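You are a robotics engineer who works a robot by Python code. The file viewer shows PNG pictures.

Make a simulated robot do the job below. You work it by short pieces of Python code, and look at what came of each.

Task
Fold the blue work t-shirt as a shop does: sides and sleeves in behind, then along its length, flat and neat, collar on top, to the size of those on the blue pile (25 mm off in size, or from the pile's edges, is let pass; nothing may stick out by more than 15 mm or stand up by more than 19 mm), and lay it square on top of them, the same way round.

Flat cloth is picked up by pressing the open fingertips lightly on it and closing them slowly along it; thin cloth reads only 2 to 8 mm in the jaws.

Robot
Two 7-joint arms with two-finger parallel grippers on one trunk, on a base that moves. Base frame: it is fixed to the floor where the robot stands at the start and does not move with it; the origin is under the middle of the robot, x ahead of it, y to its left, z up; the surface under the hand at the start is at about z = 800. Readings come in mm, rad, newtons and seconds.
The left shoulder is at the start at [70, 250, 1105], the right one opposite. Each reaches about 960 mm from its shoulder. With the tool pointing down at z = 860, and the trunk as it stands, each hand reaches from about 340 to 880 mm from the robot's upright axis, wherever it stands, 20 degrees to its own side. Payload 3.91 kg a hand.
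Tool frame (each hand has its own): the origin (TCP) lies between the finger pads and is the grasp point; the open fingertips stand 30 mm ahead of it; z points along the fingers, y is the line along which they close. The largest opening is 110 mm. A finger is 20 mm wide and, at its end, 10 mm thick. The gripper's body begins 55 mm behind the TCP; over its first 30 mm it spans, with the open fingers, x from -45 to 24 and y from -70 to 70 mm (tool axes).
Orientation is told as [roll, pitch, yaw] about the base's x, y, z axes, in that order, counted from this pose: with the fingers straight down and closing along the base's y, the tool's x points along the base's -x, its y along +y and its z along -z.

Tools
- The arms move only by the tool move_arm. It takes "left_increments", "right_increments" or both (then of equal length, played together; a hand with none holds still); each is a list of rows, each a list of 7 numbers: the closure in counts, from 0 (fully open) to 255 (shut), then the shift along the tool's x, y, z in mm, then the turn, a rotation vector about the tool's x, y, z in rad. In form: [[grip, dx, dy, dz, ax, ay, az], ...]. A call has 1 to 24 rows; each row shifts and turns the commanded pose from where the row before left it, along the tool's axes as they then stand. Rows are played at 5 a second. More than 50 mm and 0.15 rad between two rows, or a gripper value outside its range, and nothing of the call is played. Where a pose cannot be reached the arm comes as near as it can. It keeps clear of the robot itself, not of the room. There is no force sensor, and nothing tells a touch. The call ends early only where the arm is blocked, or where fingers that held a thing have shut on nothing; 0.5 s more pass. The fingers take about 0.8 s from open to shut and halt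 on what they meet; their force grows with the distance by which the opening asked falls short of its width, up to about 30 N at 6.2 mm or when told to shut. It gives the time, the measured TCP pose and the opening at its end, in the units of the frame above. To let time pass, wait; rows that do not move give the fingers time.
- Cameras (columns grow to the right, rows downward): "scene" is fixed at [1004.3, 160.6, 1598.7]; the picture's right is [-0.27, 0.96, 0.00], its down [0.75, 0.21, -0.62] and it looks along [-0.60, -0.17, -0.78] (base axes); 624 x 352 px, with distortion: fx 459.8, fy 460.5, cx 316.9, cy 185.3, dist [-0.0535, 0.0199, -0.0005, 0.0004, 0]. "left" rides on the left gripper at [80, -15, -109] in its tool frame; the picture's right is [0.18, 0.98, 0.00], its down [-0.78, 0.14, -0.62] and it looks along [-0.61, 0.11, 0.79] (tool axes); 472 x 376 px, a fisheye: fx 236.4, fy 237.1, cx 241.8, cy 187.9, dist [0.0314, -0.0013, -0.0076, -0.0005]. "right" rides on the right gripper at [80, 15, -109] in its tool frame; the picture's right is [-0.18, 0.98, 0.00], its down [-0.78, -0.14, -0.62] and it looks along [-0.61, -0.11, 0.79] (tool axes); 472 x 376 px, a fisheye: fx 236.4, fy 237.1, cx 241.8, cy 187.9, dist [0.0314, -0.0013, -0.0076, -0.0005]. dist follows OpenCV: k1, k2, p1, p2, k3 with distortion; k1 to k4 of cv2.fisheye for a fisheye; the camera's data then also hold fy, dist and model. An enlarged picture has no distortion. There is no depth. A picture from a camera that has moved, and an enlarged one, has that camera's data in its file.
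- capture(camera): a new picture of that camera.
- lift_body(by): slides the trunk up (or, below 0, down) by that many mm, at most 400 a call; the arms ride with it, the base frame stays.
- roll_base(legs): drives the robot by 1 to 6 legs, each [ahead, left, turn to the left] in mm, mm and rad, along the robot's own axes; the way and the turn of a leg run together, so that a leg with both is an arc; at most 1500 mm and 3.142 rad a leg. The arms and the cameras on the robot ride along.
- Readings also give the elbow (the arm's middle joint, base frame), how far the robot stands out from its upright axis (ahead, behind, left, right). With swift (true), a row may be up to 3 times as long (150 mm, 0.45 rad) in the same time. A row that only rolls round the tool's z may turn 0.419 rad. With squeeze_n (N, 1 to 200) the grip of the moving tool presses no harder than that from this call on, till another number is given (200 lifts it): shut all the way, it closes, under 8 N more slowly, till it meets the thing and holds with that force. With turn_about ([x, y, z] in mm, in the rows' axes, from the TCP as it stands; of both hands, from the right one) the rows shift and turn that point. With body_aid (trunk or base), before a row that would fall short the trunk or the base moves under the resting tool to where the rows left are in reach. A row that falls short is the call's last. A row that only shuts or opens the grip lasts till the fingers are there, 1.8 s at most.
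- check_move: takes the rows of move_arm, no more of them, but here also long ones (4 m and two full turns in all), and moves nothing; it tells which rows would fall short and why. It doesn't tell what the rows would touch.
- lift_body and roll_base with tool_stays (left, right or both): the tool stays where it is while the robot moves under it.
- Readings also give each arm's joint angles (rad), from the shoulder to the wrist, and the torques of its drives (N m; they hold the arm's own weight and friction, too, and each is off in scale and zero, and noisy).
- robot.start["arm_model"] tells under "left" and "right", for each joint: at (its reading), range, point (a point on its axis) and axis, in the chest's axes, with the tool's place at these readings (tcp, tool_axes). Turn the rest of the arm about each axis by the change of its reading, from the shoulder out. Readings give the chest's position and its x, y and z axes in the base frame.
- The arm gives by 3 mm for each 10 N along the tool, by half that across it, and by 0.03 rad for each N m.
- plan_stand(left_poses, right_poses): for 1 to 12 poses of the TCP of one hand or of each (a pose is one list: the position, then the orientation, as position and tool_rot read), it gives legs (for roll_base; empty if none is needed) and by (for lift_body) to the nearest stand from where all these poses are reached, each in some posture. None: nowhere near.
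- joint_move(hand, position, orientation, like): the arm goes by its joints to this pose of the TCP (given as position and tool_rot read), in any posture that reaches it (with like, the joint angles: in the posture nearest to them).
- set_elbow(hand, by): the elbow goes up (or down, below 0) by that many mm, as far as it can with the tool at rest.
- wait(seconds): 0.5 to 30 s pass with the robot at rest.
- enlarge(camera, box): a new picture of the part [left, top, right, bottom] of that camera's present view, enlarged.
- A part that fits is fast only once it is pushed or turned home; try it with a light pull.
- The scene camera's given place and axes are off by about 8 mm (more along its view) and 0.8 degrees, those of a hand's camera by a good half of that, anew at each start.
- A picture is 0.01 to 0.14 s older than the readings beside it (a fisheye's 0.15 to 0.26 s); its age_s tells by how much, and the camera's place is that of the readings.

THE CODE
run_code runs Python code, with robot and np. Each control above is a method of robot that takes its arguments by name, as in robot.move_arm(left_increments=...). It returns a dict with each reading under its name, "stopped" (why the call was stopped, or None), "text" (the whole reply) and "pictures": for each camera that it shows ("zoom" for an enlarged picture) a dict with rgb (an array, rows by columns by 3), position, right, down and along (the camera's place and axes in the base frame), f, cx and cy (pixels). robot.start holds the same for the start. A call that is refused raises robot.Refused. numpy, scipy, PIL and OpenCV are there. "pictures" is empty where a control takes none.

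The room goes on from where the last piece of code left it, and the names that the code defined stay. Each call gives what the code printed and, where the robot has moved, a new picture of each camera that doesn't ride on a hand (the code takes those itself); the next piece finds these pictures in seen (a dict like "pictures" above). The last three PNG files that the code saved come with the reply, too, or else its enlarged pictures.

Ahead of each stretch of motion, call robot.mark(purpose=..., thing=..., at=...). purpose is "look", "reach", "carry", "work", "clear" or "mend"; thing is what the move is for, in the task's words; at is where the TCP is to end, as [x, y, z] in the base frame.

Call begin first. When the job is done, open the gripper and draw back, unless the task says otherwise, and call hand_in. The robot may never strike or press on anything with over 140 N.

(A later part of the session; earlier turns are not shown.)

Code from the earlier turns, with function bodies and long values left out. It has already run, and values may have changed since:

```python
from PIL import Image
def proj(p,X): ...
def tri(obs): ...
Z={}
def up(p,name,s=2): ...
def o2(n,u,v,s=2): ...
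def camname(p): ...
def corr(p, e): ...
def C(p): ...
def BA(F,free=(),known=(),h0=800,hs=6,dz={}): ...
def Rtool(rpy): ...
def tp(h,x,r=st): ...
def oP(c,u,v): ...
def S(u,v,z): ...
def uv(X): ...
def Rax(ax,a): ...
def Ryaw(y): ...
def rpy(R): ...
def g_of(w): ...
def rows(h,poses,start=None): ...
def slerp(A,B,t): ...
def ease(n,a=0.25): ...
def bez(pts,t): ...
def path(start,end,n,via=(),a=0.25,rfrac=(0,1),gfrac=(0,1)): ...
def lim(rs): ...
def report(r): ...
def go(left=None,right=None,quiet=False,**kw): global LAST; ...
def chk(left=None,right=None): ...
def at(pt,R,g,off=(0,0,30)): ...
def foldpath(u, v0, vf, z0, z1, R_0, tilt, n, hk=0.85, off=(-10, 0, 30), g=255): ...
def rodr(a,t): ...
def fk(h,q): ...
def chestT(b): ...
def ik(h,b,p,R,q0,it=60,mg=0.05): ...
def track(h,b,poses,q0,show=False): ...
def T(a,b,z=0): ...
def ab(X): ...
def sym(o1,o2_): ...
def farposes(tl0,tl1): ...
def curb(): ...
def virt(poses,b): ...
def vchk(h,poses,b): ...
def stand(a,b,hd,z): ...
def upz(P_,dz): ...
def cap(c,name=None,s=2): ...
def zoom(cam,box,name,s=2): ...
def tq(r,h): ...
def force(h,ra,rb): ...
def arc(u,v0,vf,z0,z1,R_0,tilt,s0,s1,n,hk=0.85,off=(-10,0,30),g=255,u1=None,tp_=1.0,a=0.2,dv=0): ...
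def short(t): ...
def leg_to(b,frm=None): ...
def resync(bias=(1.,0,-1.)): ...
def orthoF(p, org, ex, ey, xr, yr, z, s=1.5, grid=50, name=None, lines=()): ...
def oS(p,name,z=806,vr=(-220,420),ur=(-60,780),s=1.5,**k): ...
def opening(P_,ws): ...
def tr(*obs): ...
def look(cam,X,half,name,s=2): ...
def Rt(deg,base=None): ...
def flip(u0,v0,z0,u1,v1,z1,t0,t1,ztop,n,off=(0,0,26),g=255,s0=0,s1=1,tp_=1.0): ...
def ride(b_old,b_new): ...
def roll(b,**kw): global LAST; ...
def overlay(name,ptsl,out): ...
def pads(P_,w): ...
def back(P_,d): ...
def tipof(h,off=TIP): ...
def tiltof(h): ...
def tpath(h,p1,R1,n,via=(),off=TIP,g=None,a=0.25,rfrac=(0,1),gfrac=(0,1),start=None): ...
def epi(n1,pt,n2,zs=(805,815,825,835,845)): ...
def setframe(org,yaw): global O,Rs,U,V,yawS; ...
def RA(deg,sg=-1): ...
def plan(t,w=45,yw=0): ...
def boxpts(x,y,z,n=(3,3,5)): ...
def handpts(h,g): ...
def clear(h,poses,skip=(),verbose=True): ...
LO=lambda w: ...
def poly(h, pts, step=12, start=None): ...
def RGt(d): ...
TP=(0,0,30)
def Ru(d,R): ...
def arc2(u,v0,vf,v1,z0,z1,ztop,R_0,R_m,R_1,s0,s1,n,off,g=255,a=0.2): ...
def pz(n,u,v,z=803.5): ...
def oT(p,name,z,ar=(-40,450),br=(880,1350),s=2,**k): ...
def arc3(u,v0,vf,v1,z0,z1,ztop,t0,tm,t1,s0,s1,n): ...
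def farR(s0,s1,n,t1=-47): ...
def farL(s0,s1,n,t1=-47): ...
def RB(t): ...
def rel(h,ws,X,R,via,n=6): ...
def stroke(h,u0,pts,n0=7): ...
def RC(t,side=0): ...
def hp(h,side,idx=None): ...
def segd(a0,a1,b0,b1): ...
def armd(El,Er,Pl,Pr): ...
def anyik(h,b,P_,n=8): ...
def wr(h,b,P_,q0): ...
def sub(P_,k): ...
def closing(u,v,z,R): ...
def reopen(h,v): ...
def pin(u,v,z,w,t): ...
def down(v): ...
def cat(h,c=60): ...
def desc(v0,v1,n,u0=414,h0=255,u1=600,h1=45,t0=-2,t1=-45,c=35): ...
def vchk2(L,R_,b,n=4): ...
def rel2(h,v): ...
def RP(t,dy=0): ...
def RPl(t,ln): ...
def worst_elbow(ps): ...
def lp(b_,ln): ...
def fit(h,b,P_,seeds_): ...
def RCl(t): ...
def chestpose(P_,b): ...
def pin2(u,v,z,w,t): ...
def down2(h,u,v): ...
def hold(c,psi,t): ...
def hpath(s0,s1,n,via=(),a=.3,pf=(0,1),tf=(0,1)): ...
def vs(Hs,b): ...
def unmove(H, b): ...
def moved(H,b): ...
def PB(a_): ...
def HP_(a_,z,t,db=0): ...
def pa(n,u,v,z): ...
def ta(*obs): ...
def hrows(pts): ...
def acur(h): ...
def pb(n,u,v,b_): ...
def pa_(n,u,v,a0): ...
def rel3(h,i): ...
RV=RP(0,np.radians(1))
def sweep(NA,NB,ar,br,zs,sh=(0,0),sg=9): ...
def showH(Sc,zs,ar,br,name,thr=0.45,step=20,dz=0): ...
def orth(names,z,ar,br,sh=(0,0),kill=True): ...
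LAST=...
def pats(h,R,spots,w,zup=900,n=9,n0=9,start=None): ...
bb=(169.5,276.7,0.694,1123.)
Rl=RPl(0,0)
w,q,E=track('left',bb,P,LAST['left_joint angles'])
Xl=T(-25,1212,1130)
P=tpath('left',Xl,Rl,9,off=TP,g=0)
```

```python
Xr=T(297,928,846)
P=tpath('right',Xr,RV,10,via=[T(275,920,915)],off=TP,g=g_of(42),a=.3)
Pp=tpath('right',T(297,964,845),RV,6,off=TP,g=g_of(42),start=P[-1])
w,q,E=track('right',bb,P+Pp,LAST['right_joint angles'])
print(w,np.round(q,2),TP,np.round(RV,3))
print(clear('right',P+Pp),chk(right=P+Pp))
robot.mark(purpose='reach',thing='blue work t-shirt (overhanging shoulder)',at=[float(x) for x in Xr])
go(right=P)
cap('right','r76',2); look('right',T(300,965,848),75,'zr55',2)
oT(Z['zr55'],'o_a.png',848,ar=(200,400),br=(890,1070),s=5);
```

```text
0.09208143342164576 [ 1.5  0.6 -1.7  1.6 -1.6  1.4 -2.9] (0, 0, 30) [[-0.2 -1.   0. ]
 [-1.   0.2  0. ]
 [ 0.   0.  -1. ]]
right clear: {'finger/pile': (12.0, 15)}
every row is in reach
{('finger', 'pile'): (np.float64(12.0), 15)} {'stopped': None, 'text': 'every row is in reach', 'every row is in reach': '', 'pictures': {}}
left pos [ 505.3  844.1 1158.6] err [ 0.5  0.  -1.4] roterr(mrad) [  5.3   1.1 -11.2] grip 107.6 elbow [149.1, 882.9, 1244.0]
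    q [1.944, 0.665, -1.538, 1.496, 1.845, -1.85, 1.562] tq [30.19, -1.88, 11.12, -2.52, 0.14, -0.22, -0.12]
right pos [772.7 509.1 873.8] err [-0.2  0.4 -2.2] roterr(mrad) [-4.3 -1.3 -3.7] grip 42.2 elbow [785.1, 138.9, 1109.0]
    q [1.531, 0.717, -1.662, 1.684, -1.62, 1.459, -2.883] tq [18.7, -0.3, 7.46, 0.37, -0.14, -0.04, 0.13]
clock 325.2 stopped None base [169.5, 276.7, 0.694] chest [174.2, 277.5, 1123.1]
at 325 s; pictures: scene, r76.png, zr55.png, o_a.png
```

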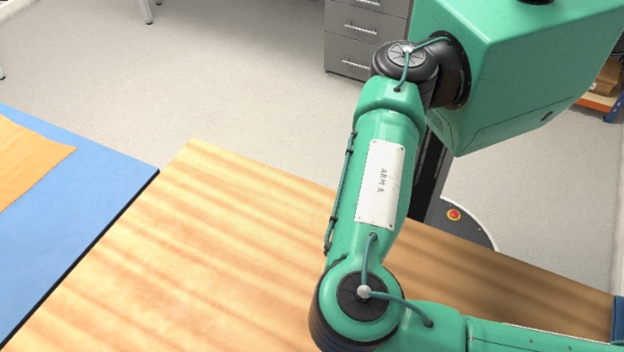

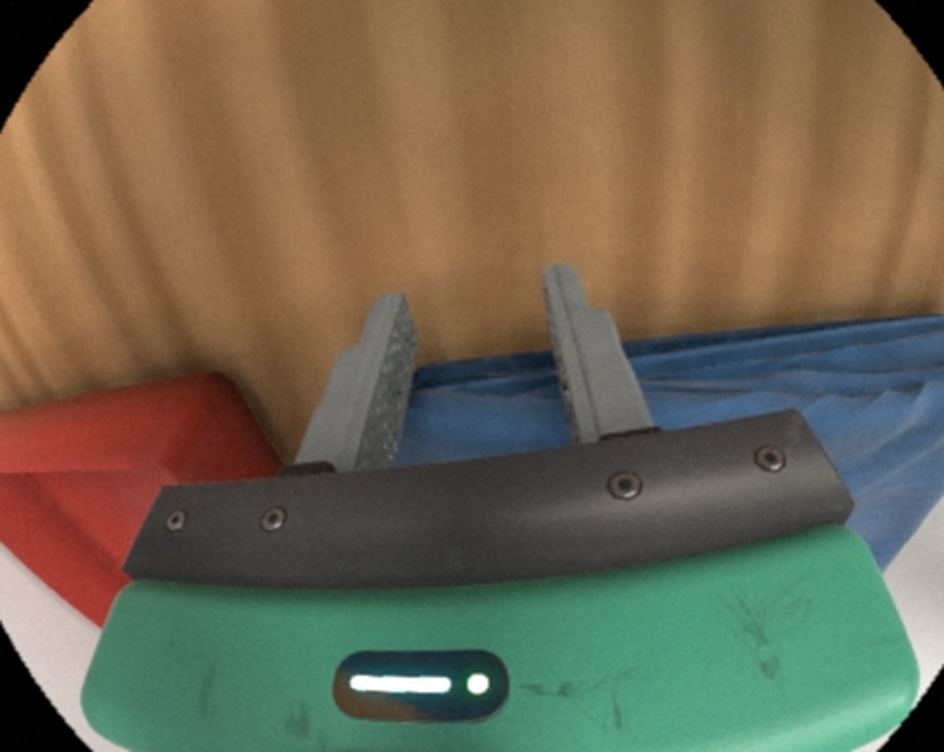

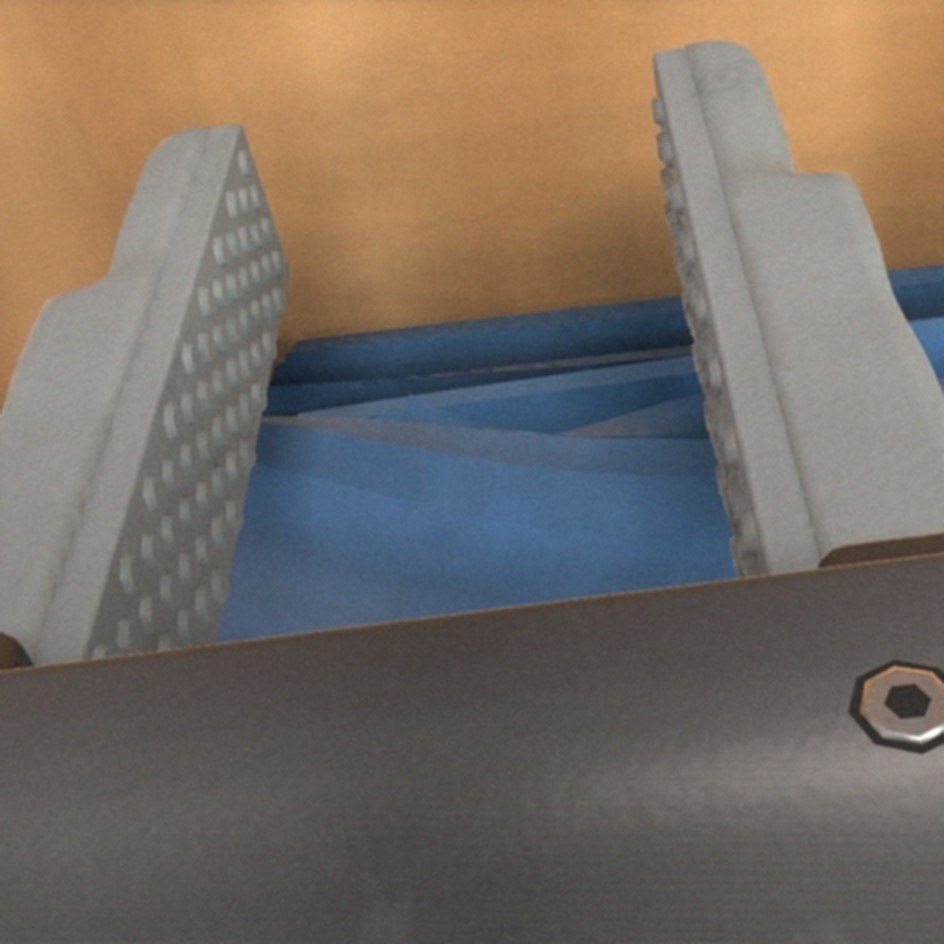

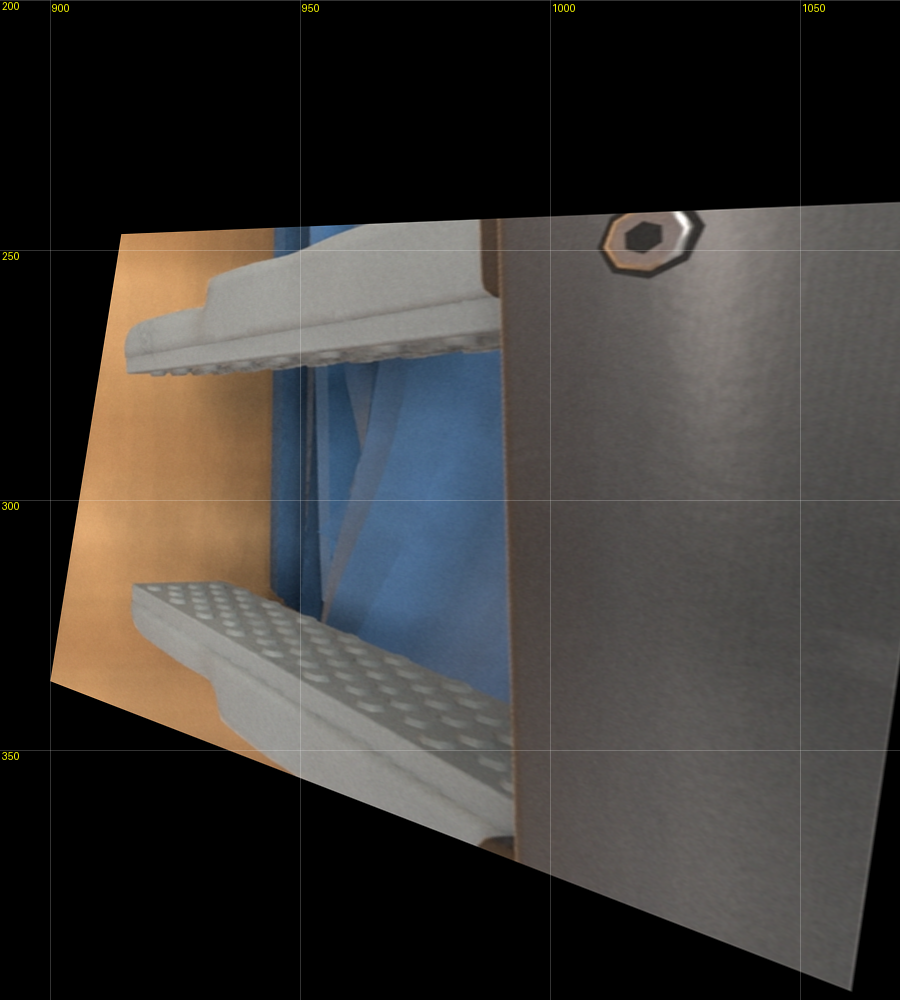

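```python
look('left',T(290,1090,855),75,'zl65',1)
Xr=T(300,964,845)
P=tpath('right',Xr,RV,7,off=TP,g=g_of(42))
print(chk(right=P))
robot.mark(purpose='work',thing='blue work t-shirt (square the shoulder in)',at=[float(x) for x in Xr])
go(right=P)
cap('right','r77',1); look('right',T(300,985,848),90,'zr56',2)
look('left',T(290,1090,855),75,'zl66',1)
Image.fromarray(np.hstack([np.array(Image.fromarray(Z[k]['rgb']).resize((800,800),Image.LANCZOS)) for k in['zl65','zl66']])).save('cmp.png')
up(Z['r77'],'r77',2); up(Z['zr56'],'zr56',2); Image.open('cmp.png').save('cmp.png')
```

```text
every row is in reach
{'stopped': None, 'text': 'every row is in reach', 'every row is in reach': '', 'pictures': {}}
left pos [ 505.3  844.2 1158.5] err [ 0.5  0.1 -1.5] roterr(mrad) [  5.3   1.1 -11.2] grip 107.6 elbow [149.1, 882.9, 1244.0]
    q [1.944, 0.665, -1.538, 1.496, 1.845, -1.85, 1.562] tq [30.19, -1.61, 11.03, -2.41, 0.15, -0.22, -0.13]
right pos [781.6 543.9 872.9] err [-0.5  0.2 -2.1] roterr(mrad) [-4.6 -3.3 -3.7] grip 42.2 elbow [781.9, 173.1, 1106.9]
    q [1.527, 0.632, -1.653, 1.569, -1.613, 1.464, -2.913] tq [19.49, -0.26, 7.24, 0.28, -0.01, -0.08, 0.1]
clock 326.9 stopped None base [169.5, 276.7, 0.694] chest [174.1, 277.7, 1123.1]
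at 327 s; pictures: scene, r77.png, zr56.png, cmp.png
```

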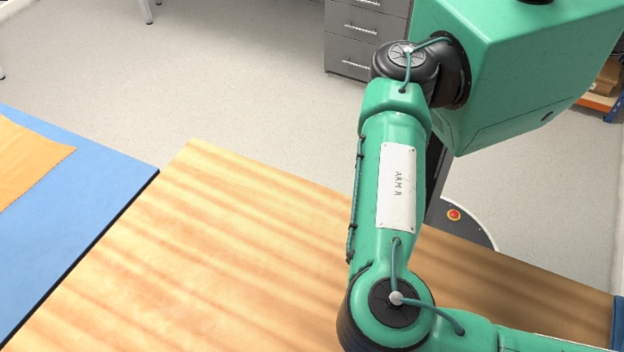

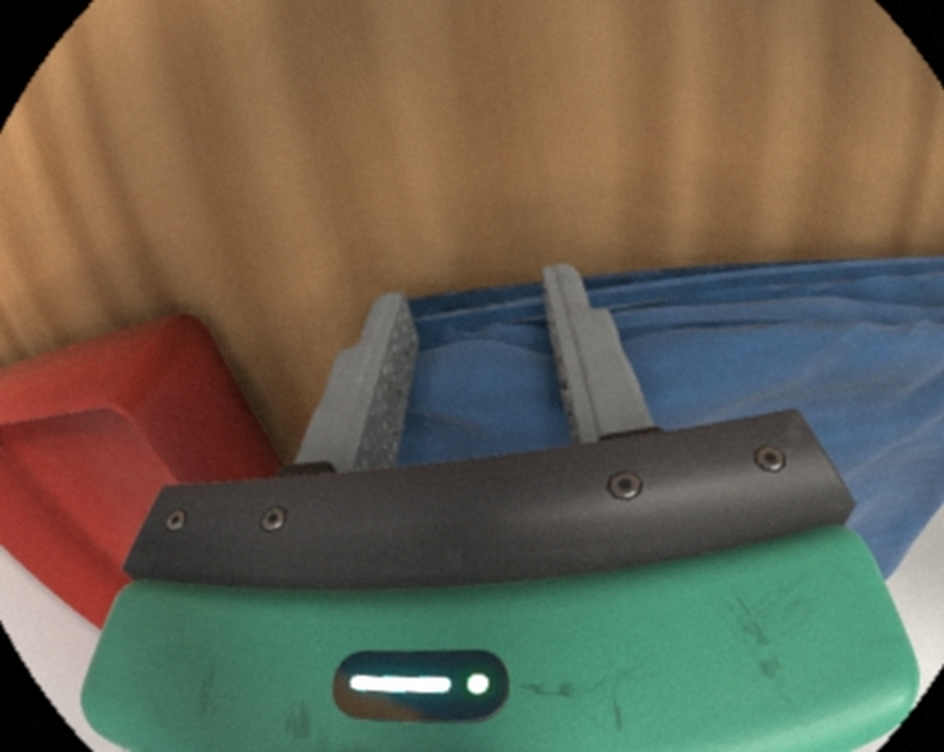

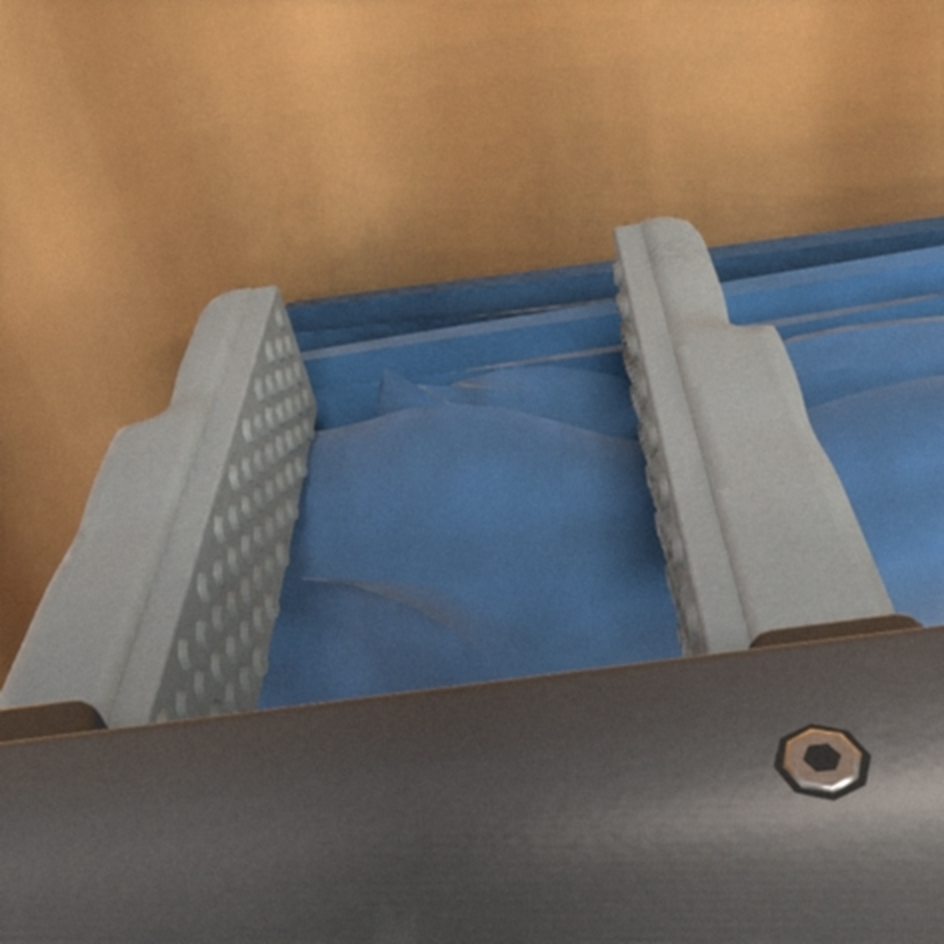

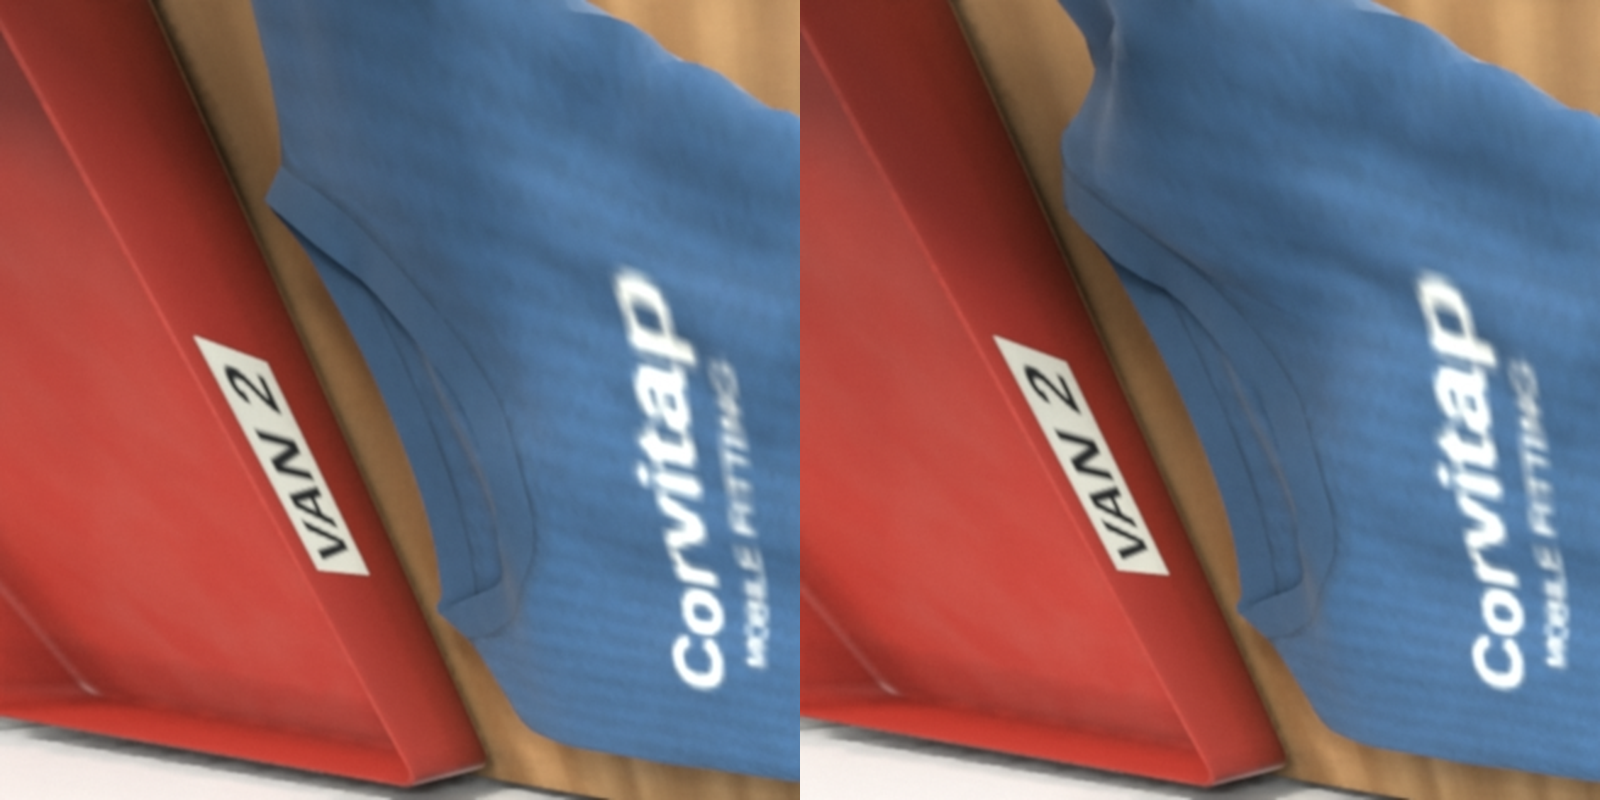

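```python
Xr=T(262,1005,935)
P=tpath('right',Xr,RV,10,via=[T(299,944,848),T(295,942,905)],off=TP,g=g_of(60),a=.3,gfrac=(.4,1))
for p in P: print(np.round(ab(p[0]+p[1]@np.array(TP,float))))
print(chk(right=P))
robot.mark(purpose='clear',thing='blue work t-shirt (shoulder)',at=[float(x) for x in Xr])
go(right=P)
cap('right','r78',1); look('right',T(300,1000,850),80,'zr57',2)
look('left',T(290,1090,855),75,'zl67',1)
Image.fromarray(np.hstack([np.array(Image.fromarray(Z[k]['rgb']).resize((800,800),Image.LANCZOS)) for k in['zl65','zl67']])).save('cmp.png')
oT(Z['zr51'],'o_a.png',850,ar=(150,410),br=(920,1120),s=3)
oT(Z['zr57'],'o_b.png',850,ar=(150,410),br=(920,1120),s=3)
Image.fromarray(np.hstack([np.array(Image.open(f)) for f in['o_a.png','o_b.png']])).save('o_ab.png')
up(Z['zr57'],'zr57',2); Image.open('cmp.png').save('cmp.png'); Image.open('o_ab.png').save('o_ab.png')
```

```text
[300. 959. 847.]
[298. 953. 855.]
[296. 952. 870.]
[291. 955. 885.]
[287. 962. 898.]
[281. 971. 910.]
[275. 981. 920.]
[268. 993. 928.]
[ 264. 1001.  933.]
[ 262. 1005.  935.]
every row is in reach
{'stopped': None, 'text': 'every row is in reach', 'every row is in reach': '', 'pictures': {}}
left pos [ 505.1  844.4 1158.5] err [ 0.3  0.3 -1.5] roterr(mrad) [  5.3   1.1 -11.2] grip 107.6 elbow [149.0, 884.1, 1244.0]
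    q [1.944, 0.665, -1.538, 1.496, 1.845, -1.848, 1.562] tq [29.94, -1.53, 11.02, -2.22, 0.13, -0.23, -0.15]
right pos [750.8 591.4 963.3] err [-0.9  0.8 -1.7] roterr(mrad) [-4.3 -1.3 -3.7] grip 60.3 elbow [774.0, 218.9, 1150.1]
    q [1.644, 0.515, -1.597, 1.515, -1.511, 1.585, -2.855] tq [20.56, -0.55, 7.35, -0.27, 0.02, -0.03, 0.05]
clock 329.4 stopped None base [169.5, 276.7, 0.694] chest [174.2, 277.7, 1123.7]
at 329 s; pictures: scene, zr57.png, cmp.png, o_ab.png
```

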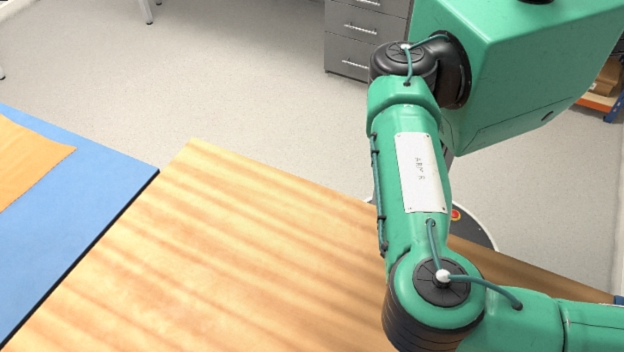

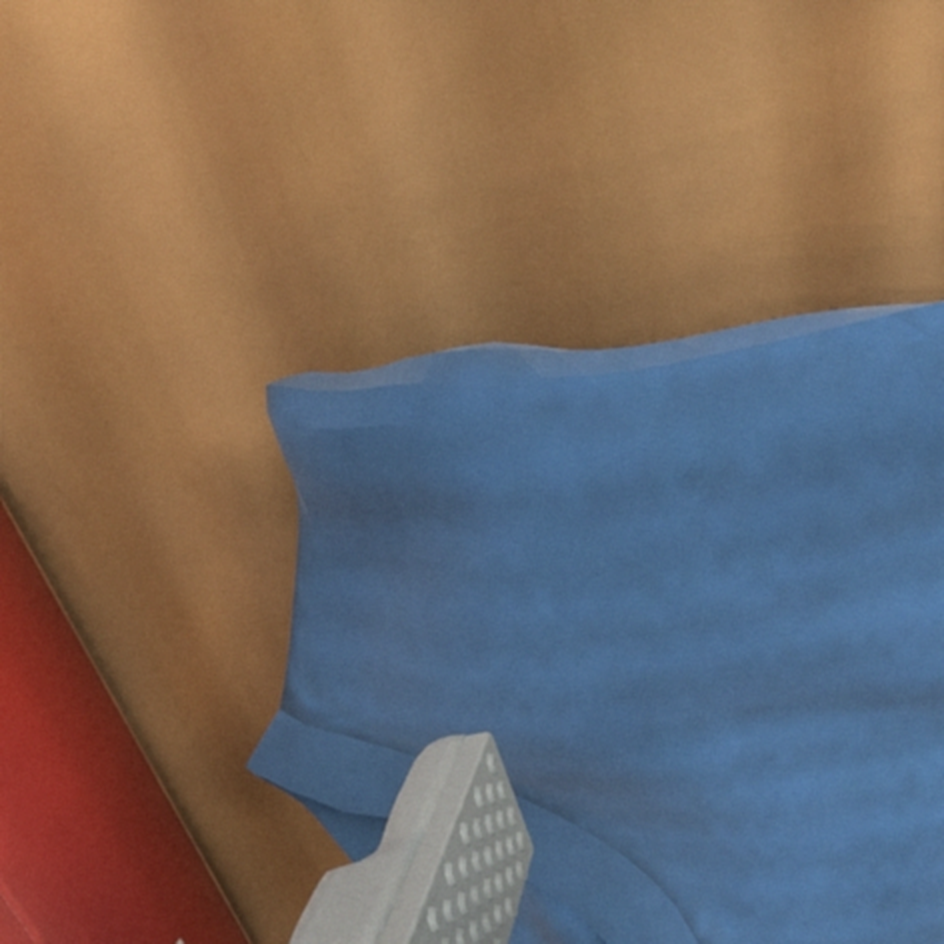

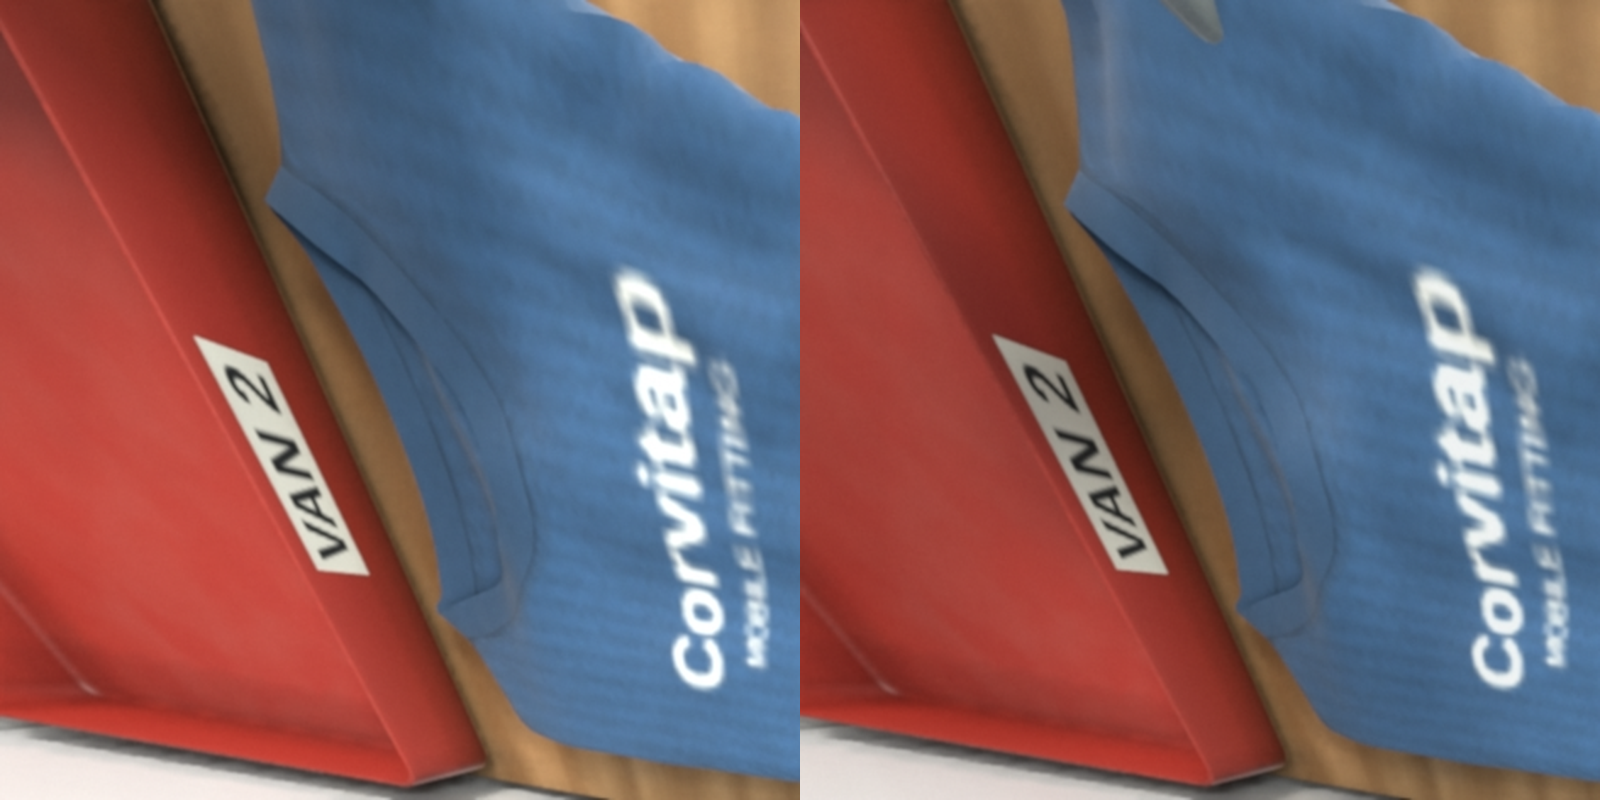

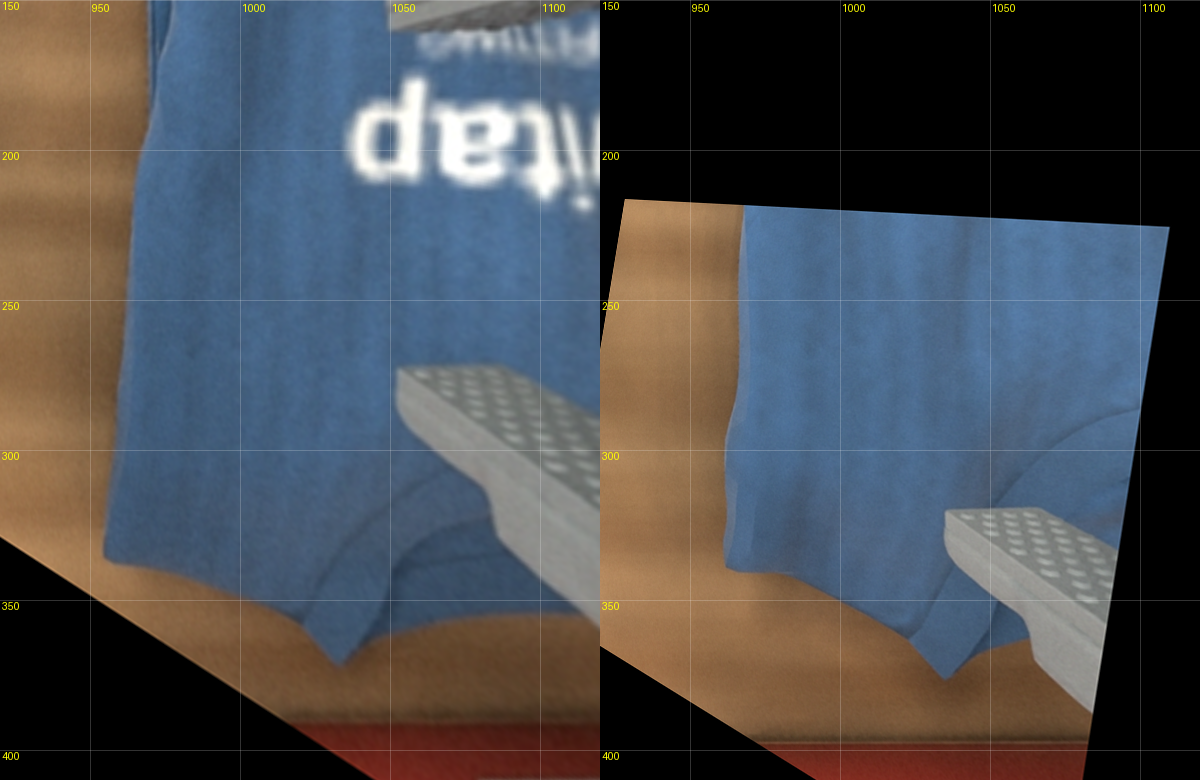

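```python
for k,p in Z.items():
    try:
        c=ab(np.array(p['position']))
        if c[1]>780 and p.get('cam')!='scene': print(k,p.get('cam'),np.round(c).astype(int).tolist(),round(p['f']),end=' | ')
    except Exception as e: pass
print([k for k in Z if Z[k].get('cam')=='scene'])
```

```text
r45 right [102, 804, 1020] 236 | l52 left [15, 996, 1308] 236 | r52 right [-109, 858, 1303] 236 | l53 left [15, 996, 1308] 236 | r53 right [-109, 858, 1303] 236 | zl15 left [15, 996, 1308] 456 | zl16 left [15, 996, 1308] 524 | l54 left [329, 1077, 1277] 236 | r54 right [306, 893, 1262] 236 | zl17 left [329, 1078, 1277] 608 | zr17 right [306, 893, 1262] 836 | zr18 right [306, 893, 1262] 684 | l55 left [271, 1077, 1206] 236 | r55 right [250, 893, 1189] 236 | zr19 right [250, 893, 1189] 473 | zr20 right [250, 893, 1189] 1024 | zr21 right [250, 893, 1189] 1534 | zl20 left [271, 1077, 1206] 566 | l56 left [202, 1076, 1205] 236 | r56 right [180, 892, 1187] 236 | zr22 right [180, 892, 1187] 500 | zr23 right [180, 892, 1187] 1179 | zr24 right [180, 892, 1187] 1105 | zl23 left [202, 1076, 1205] 570 | l57 left [346, 1079, 1234] 236 | r57 right [324, 894, 1216] 236 | zr25 right [324, 894, 1216] 442 | zr26 right [324, 894, 1216] 1044 | zl26 left [346, 1079, 1234] 634 | l58 left [354, 1079, 1206] 236 | r58 right [333, 894, 1186] 236 | zr27 right [333, 894, 1186] 424 | l59 left [246, 1077, 1207] 236 | r59 right [225, 893, 1188] 236 | zr28 right [225, 893, 1188] 487 | l60 left [49, 1074, 1023] 236 | r60 right [30, 892, 1001] 236 | zr29 right [30, 892, 1001] 427 | zl29 left [49, 1074, 1023] 495 | l61 left [-32, 1072, 922] 236 | r61 right [-45, 891, 898] 236 | zr30 right [-45, 891, 898] 427 | zl31 left [-32, 1072, 922] 592 | zr31 right [-45, 891, 898] 851 | l62 left [-48, 1071, 912] 236 | r62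 right [-59, 891, 886] 236 | zr32 right [-59, 891, 886] 427 | l63 left [33, 1072, 1111] 236 | r63 right [9, 890, 1098] 236 | zr33 right [9, 890, 1098] 390 | zr34 right [9, 890, 1098] 512 | zl33 left [33, 1072, 1111] 538 | zl34 left [33, 1072, 1111] 442 | zr35 right [9, 890, 1098] 1492 | zl35 left [33, 1072, 1111] 1070 | r64 right [35, 915, 986] 236 | r65 right [288, 884, 1072] 236 | zr36 right [288, 884, 1072] 689 | zr37 right [288, 884, 1072] 561 | zr38 right [288, 884, 1072] 810 | zr39 right [288, 884, 1072] 563 | zl40 left [33, 1072, 1110] 422 | zl41 left [33, 1072, 1110] 429 | l66 left [216, 1096, 1074] 236 | zl42 left [216, 1096, 1074] 499 | zl43 left [216, 1096, 1074] 413 | zl44 left [216, 1096, 1074] 531 | l67 left [147, 1121, 950] 236 | r67 right [135, 911, 987] 236 | l68 left [84, 1107, 1048] 236 | r68 right [190, 930, 1098] 236 | zl45 left [84, 1107, 1048] 369 | zl46 left [84, 1107, 1048] 528 | l70 left [84, 1107, 1048] 236 | r70 right [190, 930, 1098] 236 | zl50 left [84, 1107, 1048] 157 | zr50 right [190, 930, 1098] 545 | zl51 left [84, 1107, 1048] 414 | zr51 right [190, 930, 1098] 260 | r71 right [247, 1004, 1052] 236 | zr52 right [247, 1004, 1052] 246 | zl52 left [83, 1107, 1048] 495 | zl53 left [83, 1107, 1048] 268 | l71 left [83, 1107, 1048] 236 | l72 left [248, 1071, 1033] 236 | zl54 left [248, 1071, 1033] 382 | zl55 left [248, 1071, 1033] 436 | r72 right [155, 819, 1122] 236 | l73 left [58, 1057, 1048] 236 | zl56 left [58, 1057, 1048] 461 | zl57 left [58, 1057, 1048] 245 | r73 right [155, 820, 1122] 236 | zr53 right [155, 820, 1122] 374 | l74 left [-53, 1033, 1073] 236 | zl58 left [-53, 1033, 1073] 401 | zl59 left [-53, 1033, 1073] 258 | zr54 right [154, 820, 1122] 1583 | l75 left [-11, 1130, 1268] 236 | zl60 left [-11, 1130, 1268] 214 | zl61 left [-11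, 1130, 1268] 230 | zl62 left [-11, 1130, 1268] 211 | zl63 left [-11, 1130, 1268] 275 | zl64 left [-11, 1130, 1268] 192 | r76 right [283, 847, 983] 236 | zr55 right [283, 847, 983] 688 | zl65 left [-11, 1130, 1268] 275 | r77 right [285, 883, 982] 236 | zr56 right [285, 883, 982] 563 | zl66 left [-11, 1130, 1268] 275 | r78 right [247, 925, 1072] 236 | zr57 right [247, 925, 1072] 546 | zl67 left [-11, 1130, 1268] 275 | ['zs_pile', 'zs_hem', 'zs_slv', 'zs_far', 'zs_rf', 'zs_lf', 'zs_trunk', 's3', 's4', 's4a', 's4b', 's5', 's6', 's6a', 's7', 's8', 's9', 's10', 's11', 's11b', 's12', 's13', 's13b', 's13c', 's13f', 's14', 's15', 's15a', 's15b', 's16', 's16a', 's17', 's17a', 's18', 's18a', 's19', 's20', 's20f', 's21', 's22', 's23', 's24', 's24a', 's25', 's26', 's26f', 's27', 's28', 's30', 's31', 's32', 's32b', 's33', 's34', 's35', 's36', 'zs1', 'zs2', 's37', 'zs3', 's38', 's40', 'zs10', 's41', 's43', 's43b', 's43c', 's44', 's45', 's46', 's47', 's48', 's49', 's50', 's51', 'zs34', 'zs35', 'zs36', 'zs50', 's70']
at 329 s; pictures: none, as the robot has not moved
```

```python
fs=[]
for k in ['zl15','zl16','zs_pile']:
    oT(Z[k],'o_t.png',836,ar=(-10,420),br=(930,1300),s=1.7); fs.append(np.array(Image.open('o_t.png')))
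Image.fromarray(np.hstack(fs)).save('o_pile.png')
fs=[]
for k in ['zl17','zl20','zl26']:
    oT(Z[k],'o_t.png',836,ar=(-10,420),br=(930,1300),s=1.7); fs.append(np.array(Image.open('o_t.png')))
Image.fromarray(np.hstack(fs)).save('o_pile2.png')
import os; os.remove('o_t.png')
```

```text
at 329 s; pictures: o_pile.png, o_pile2.png
```

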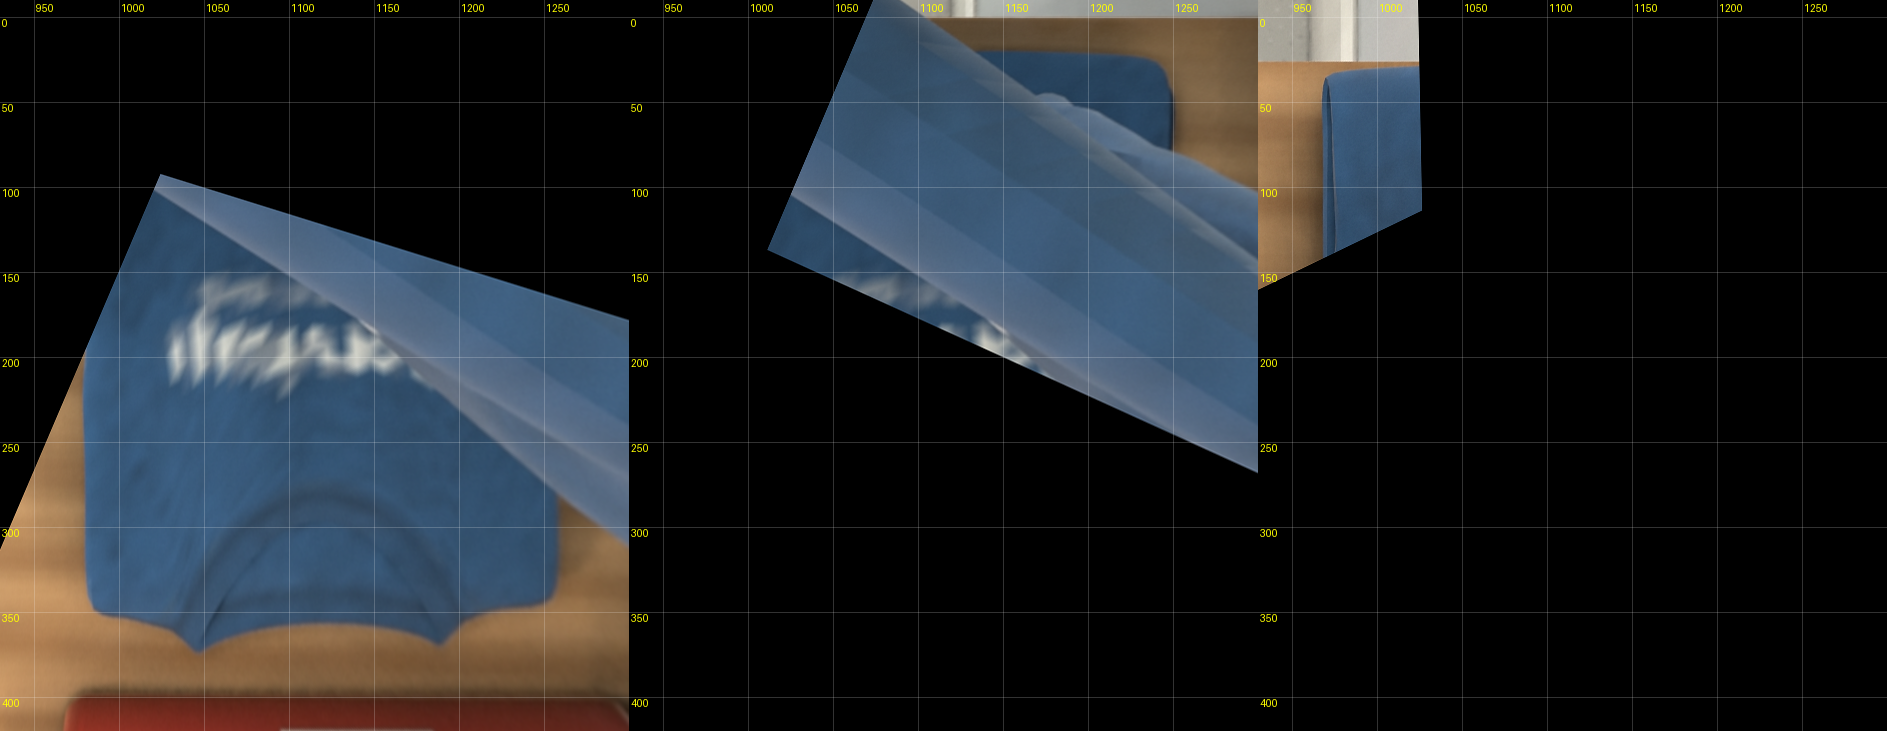

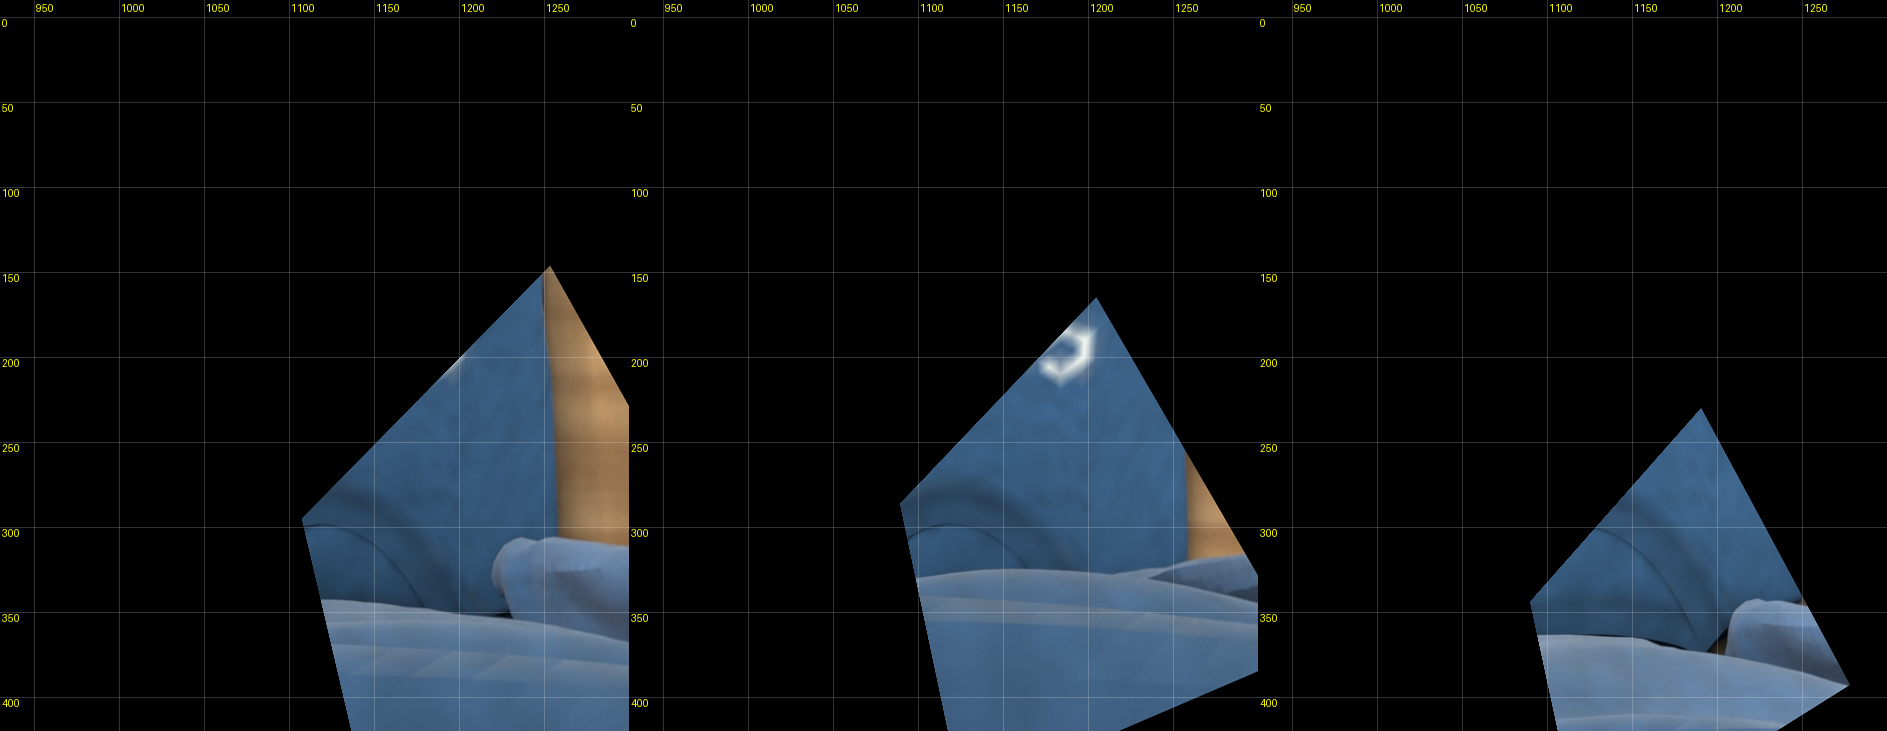

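```python
X1=T(312,942,847); X2=T(312,973,845.5)
P=tpath('right',X1,RV,8,via=[T(305,938,925)],off=TP,g=g_of(22),a=.3)
P+=tpath('right',X2,RV,7,off=TP,g=g_of(22),start=P[-1]); P.append(P[-1])
for p in P: print(np.round(ab(p[0]+p[1]@np.array(TP,float))),p[2],end='; ')
r=chk(right=P)
if 'every row is in reach' in r['text']:
    robot.mark(purpose='work',thing='blue work t-shirt (square the shoulder in)',at=[float(x) for x in X2])
    go(right=P)
    cap('right','r79',1); look('right',T(310,990,848),90,'zr58',2)
    look('left',T(290,1090,855),75,'zl68',2)
```

```text
[266. 999. 934.] 121; [275. 985. 930.] 132; [286. 969. 922.] 146; [296. 956. 908.] 160; [304. 947. 891.] 174; [309. 943. 871.] 188; [311. 942. 855.] 199; [312. 942. 847.] 204; [312. 944. 847.] 204; [312. 950. 847.] 204; [312. 955. 846.] 204; [312. 960. 846.] 204; [312. 965. 846.] 204; [312. 971. 846.] 204; [312. 973. 846.] 204; [312. 973. 846.] 204; every row is in reach
left pos [ 505.2  844.3 1158.5] err [ 0.4  0.2 -1.5] roterr(mrad) [  5.3   1.1 -11.2] grip 107.6 elbow [149.8, 882.1, 1240.1]
    q [1.953, 0.66, -1.536, 1.485, 1.848, -1.859, 1.56] tq [30.31, -1.73, 11.15, -2.45, 0.16, -0.22, -0.13]
right pos [795.1 550.5 873.8] err [-0.4  0.1 -1.7] roterr(mrad) [-4.7 -4.3 -2.7] grip 21.3 elbow [781.8, 179.8, 1110.0]
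    q [1.555, 0.614, -1.677, 1.517, -1.585, 1.457, -2.951] tq [20.31, -0.21, 7.37, 0.19, -0.09, -0.15, 0.09]
clock 332.7 stopped None base [169.5, 276.7, 0.694] chest [174.4, 277.7, 1117.2]
at 333 s; pictures: scene, r79.png, zr58.png, zl68.png
```

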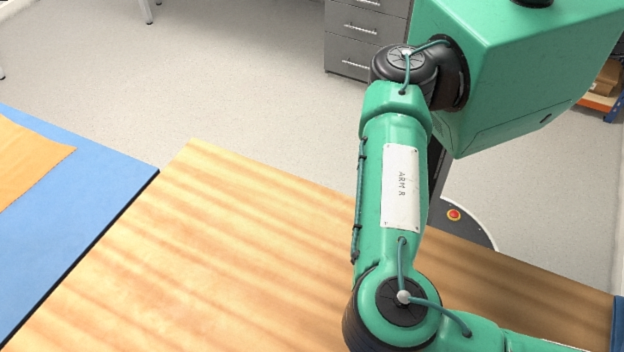

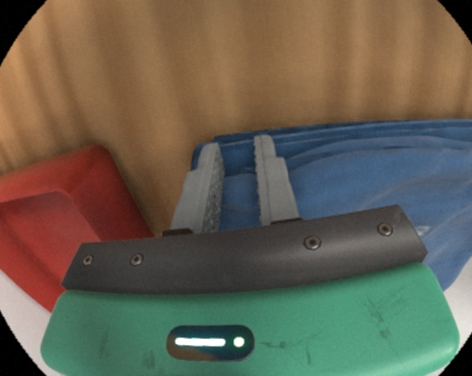

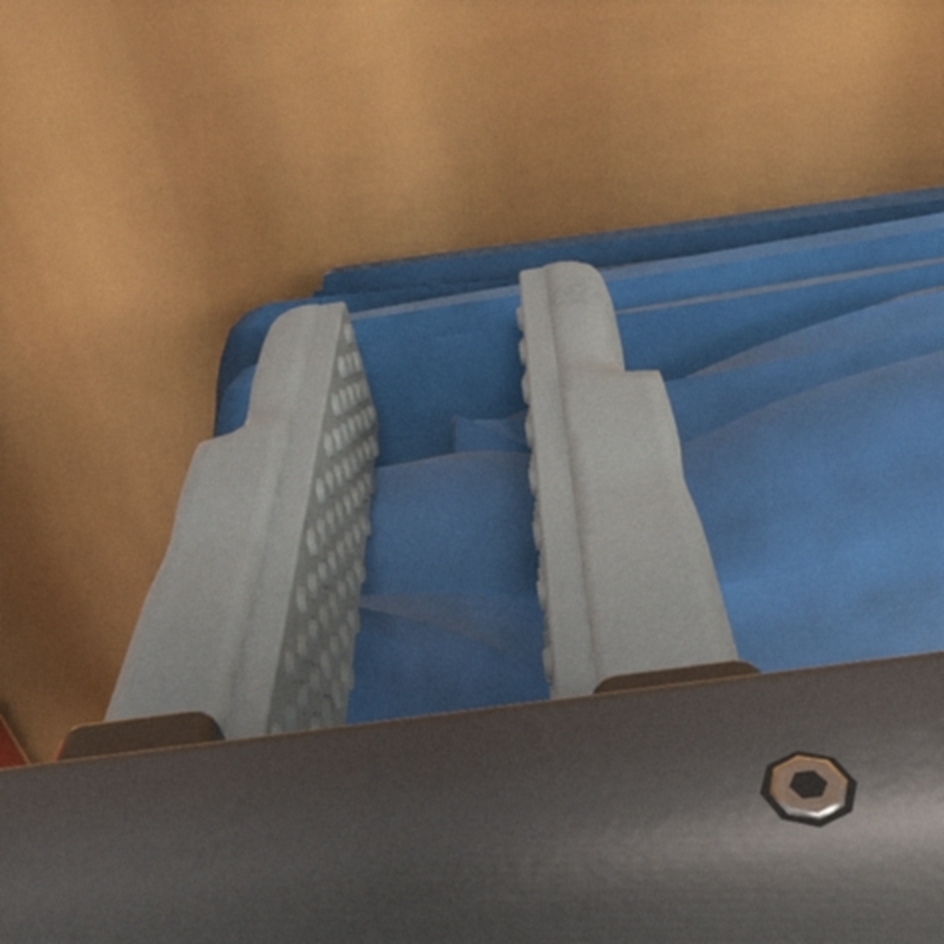

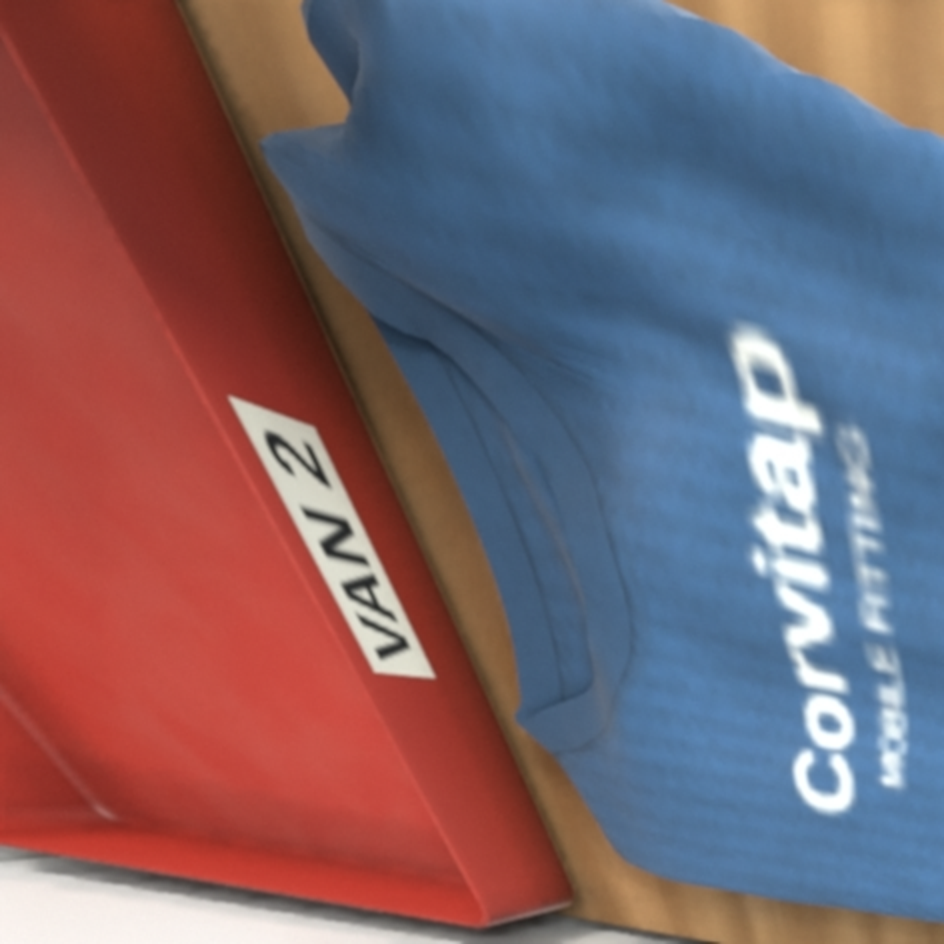

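```python
Xr=T(262,1005,935)
P=tpath('right',T(311,952,848),RV,4,off=TP,g=g_of(22),a=.3)
P+=tpath('right',Xr,RV,8,via=[T(308,945,905)],off=TP,g=g_of(60),a=.3,gfrac=(.4,1),start=P[-1])
print(chk(right=P))
robot.mark(purpose='clear',thing='blue work t-shirt (shoulder)',at=[float(x) for x in Xr])
go(right=P)
cap('right','r80',1); look('right',T(300,1000,850),80,'zr59',2); look('right',T(160,1000,850),90,'zr60',1)
look('left',T(290,1090,855),75,'zl69',1)
Image.fromarray(np.hstack([np.array(Image.fromarray(Z[k]['rgb']).resize((800,800),Image.LANCZOS)) for k in['zl67','zl69']])).save('cmp.png')
oT(Z['zr57'],'o_a.png',850,ar=(150,410),br=(920,1120),s=3)
oT(Z['zr59'],'o_b.png',850,ar=(150,410),br=(920,1120),s=3)
oT(Z['zr60'],'o_c.png',850,ar=(10,270),br=(920,1120),s=3)
Image.fromarray(np.hstack([np.array(Image.open(f)) for f in['o_a.png','o_b.png','o_c.png']])).save('o_ab.png')
up(Z['zr59'],'zr59',2); Image.open('cmp.png').save('cmp.png'); Image.open('o_ab.png').save('o_ab.png')
```

```text
every row is in reach
{'stopped': None, 'text': 'every row is in reach', 'every row is in reach': '', 'pictures': {}}
left pos [ 505.   844.5 1158.5] err [ 0.2  0.4 -1.5] roterr(mrad) [  5.3   1.1 -11.2] grip 107.6 elbow [150.1, 882.0, 1240.8]
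    q [1.953, 0.66, -1.536, 1.485, 1.848, -1.859, 1.56] tq [30.27, -1.52, 10.99, -2.1, 0.16, -0.21, -0.13]
right pos [750.9 591.3 963.1] err [-0.8  0.7 -1.9] roterr(mrad) [-7.5 -2.8 -4.7] grip 59.8 elbow [772.8, 219.1, 1149.1]
    q [1.662, 0.513, -1.604, 1.513, -1.497, 1.59, -2.855] tq [21.16, -0.94, 7.53, -1.14, -0.03, 0.01, 0.15]
clock 335.8 stopped None base [169.5, 276.7, 0.694] chest [174.2, 277.9, 1117.1]
at 336 s; pictures: scene, zr59.png, cmp.png, o_ab.png
```

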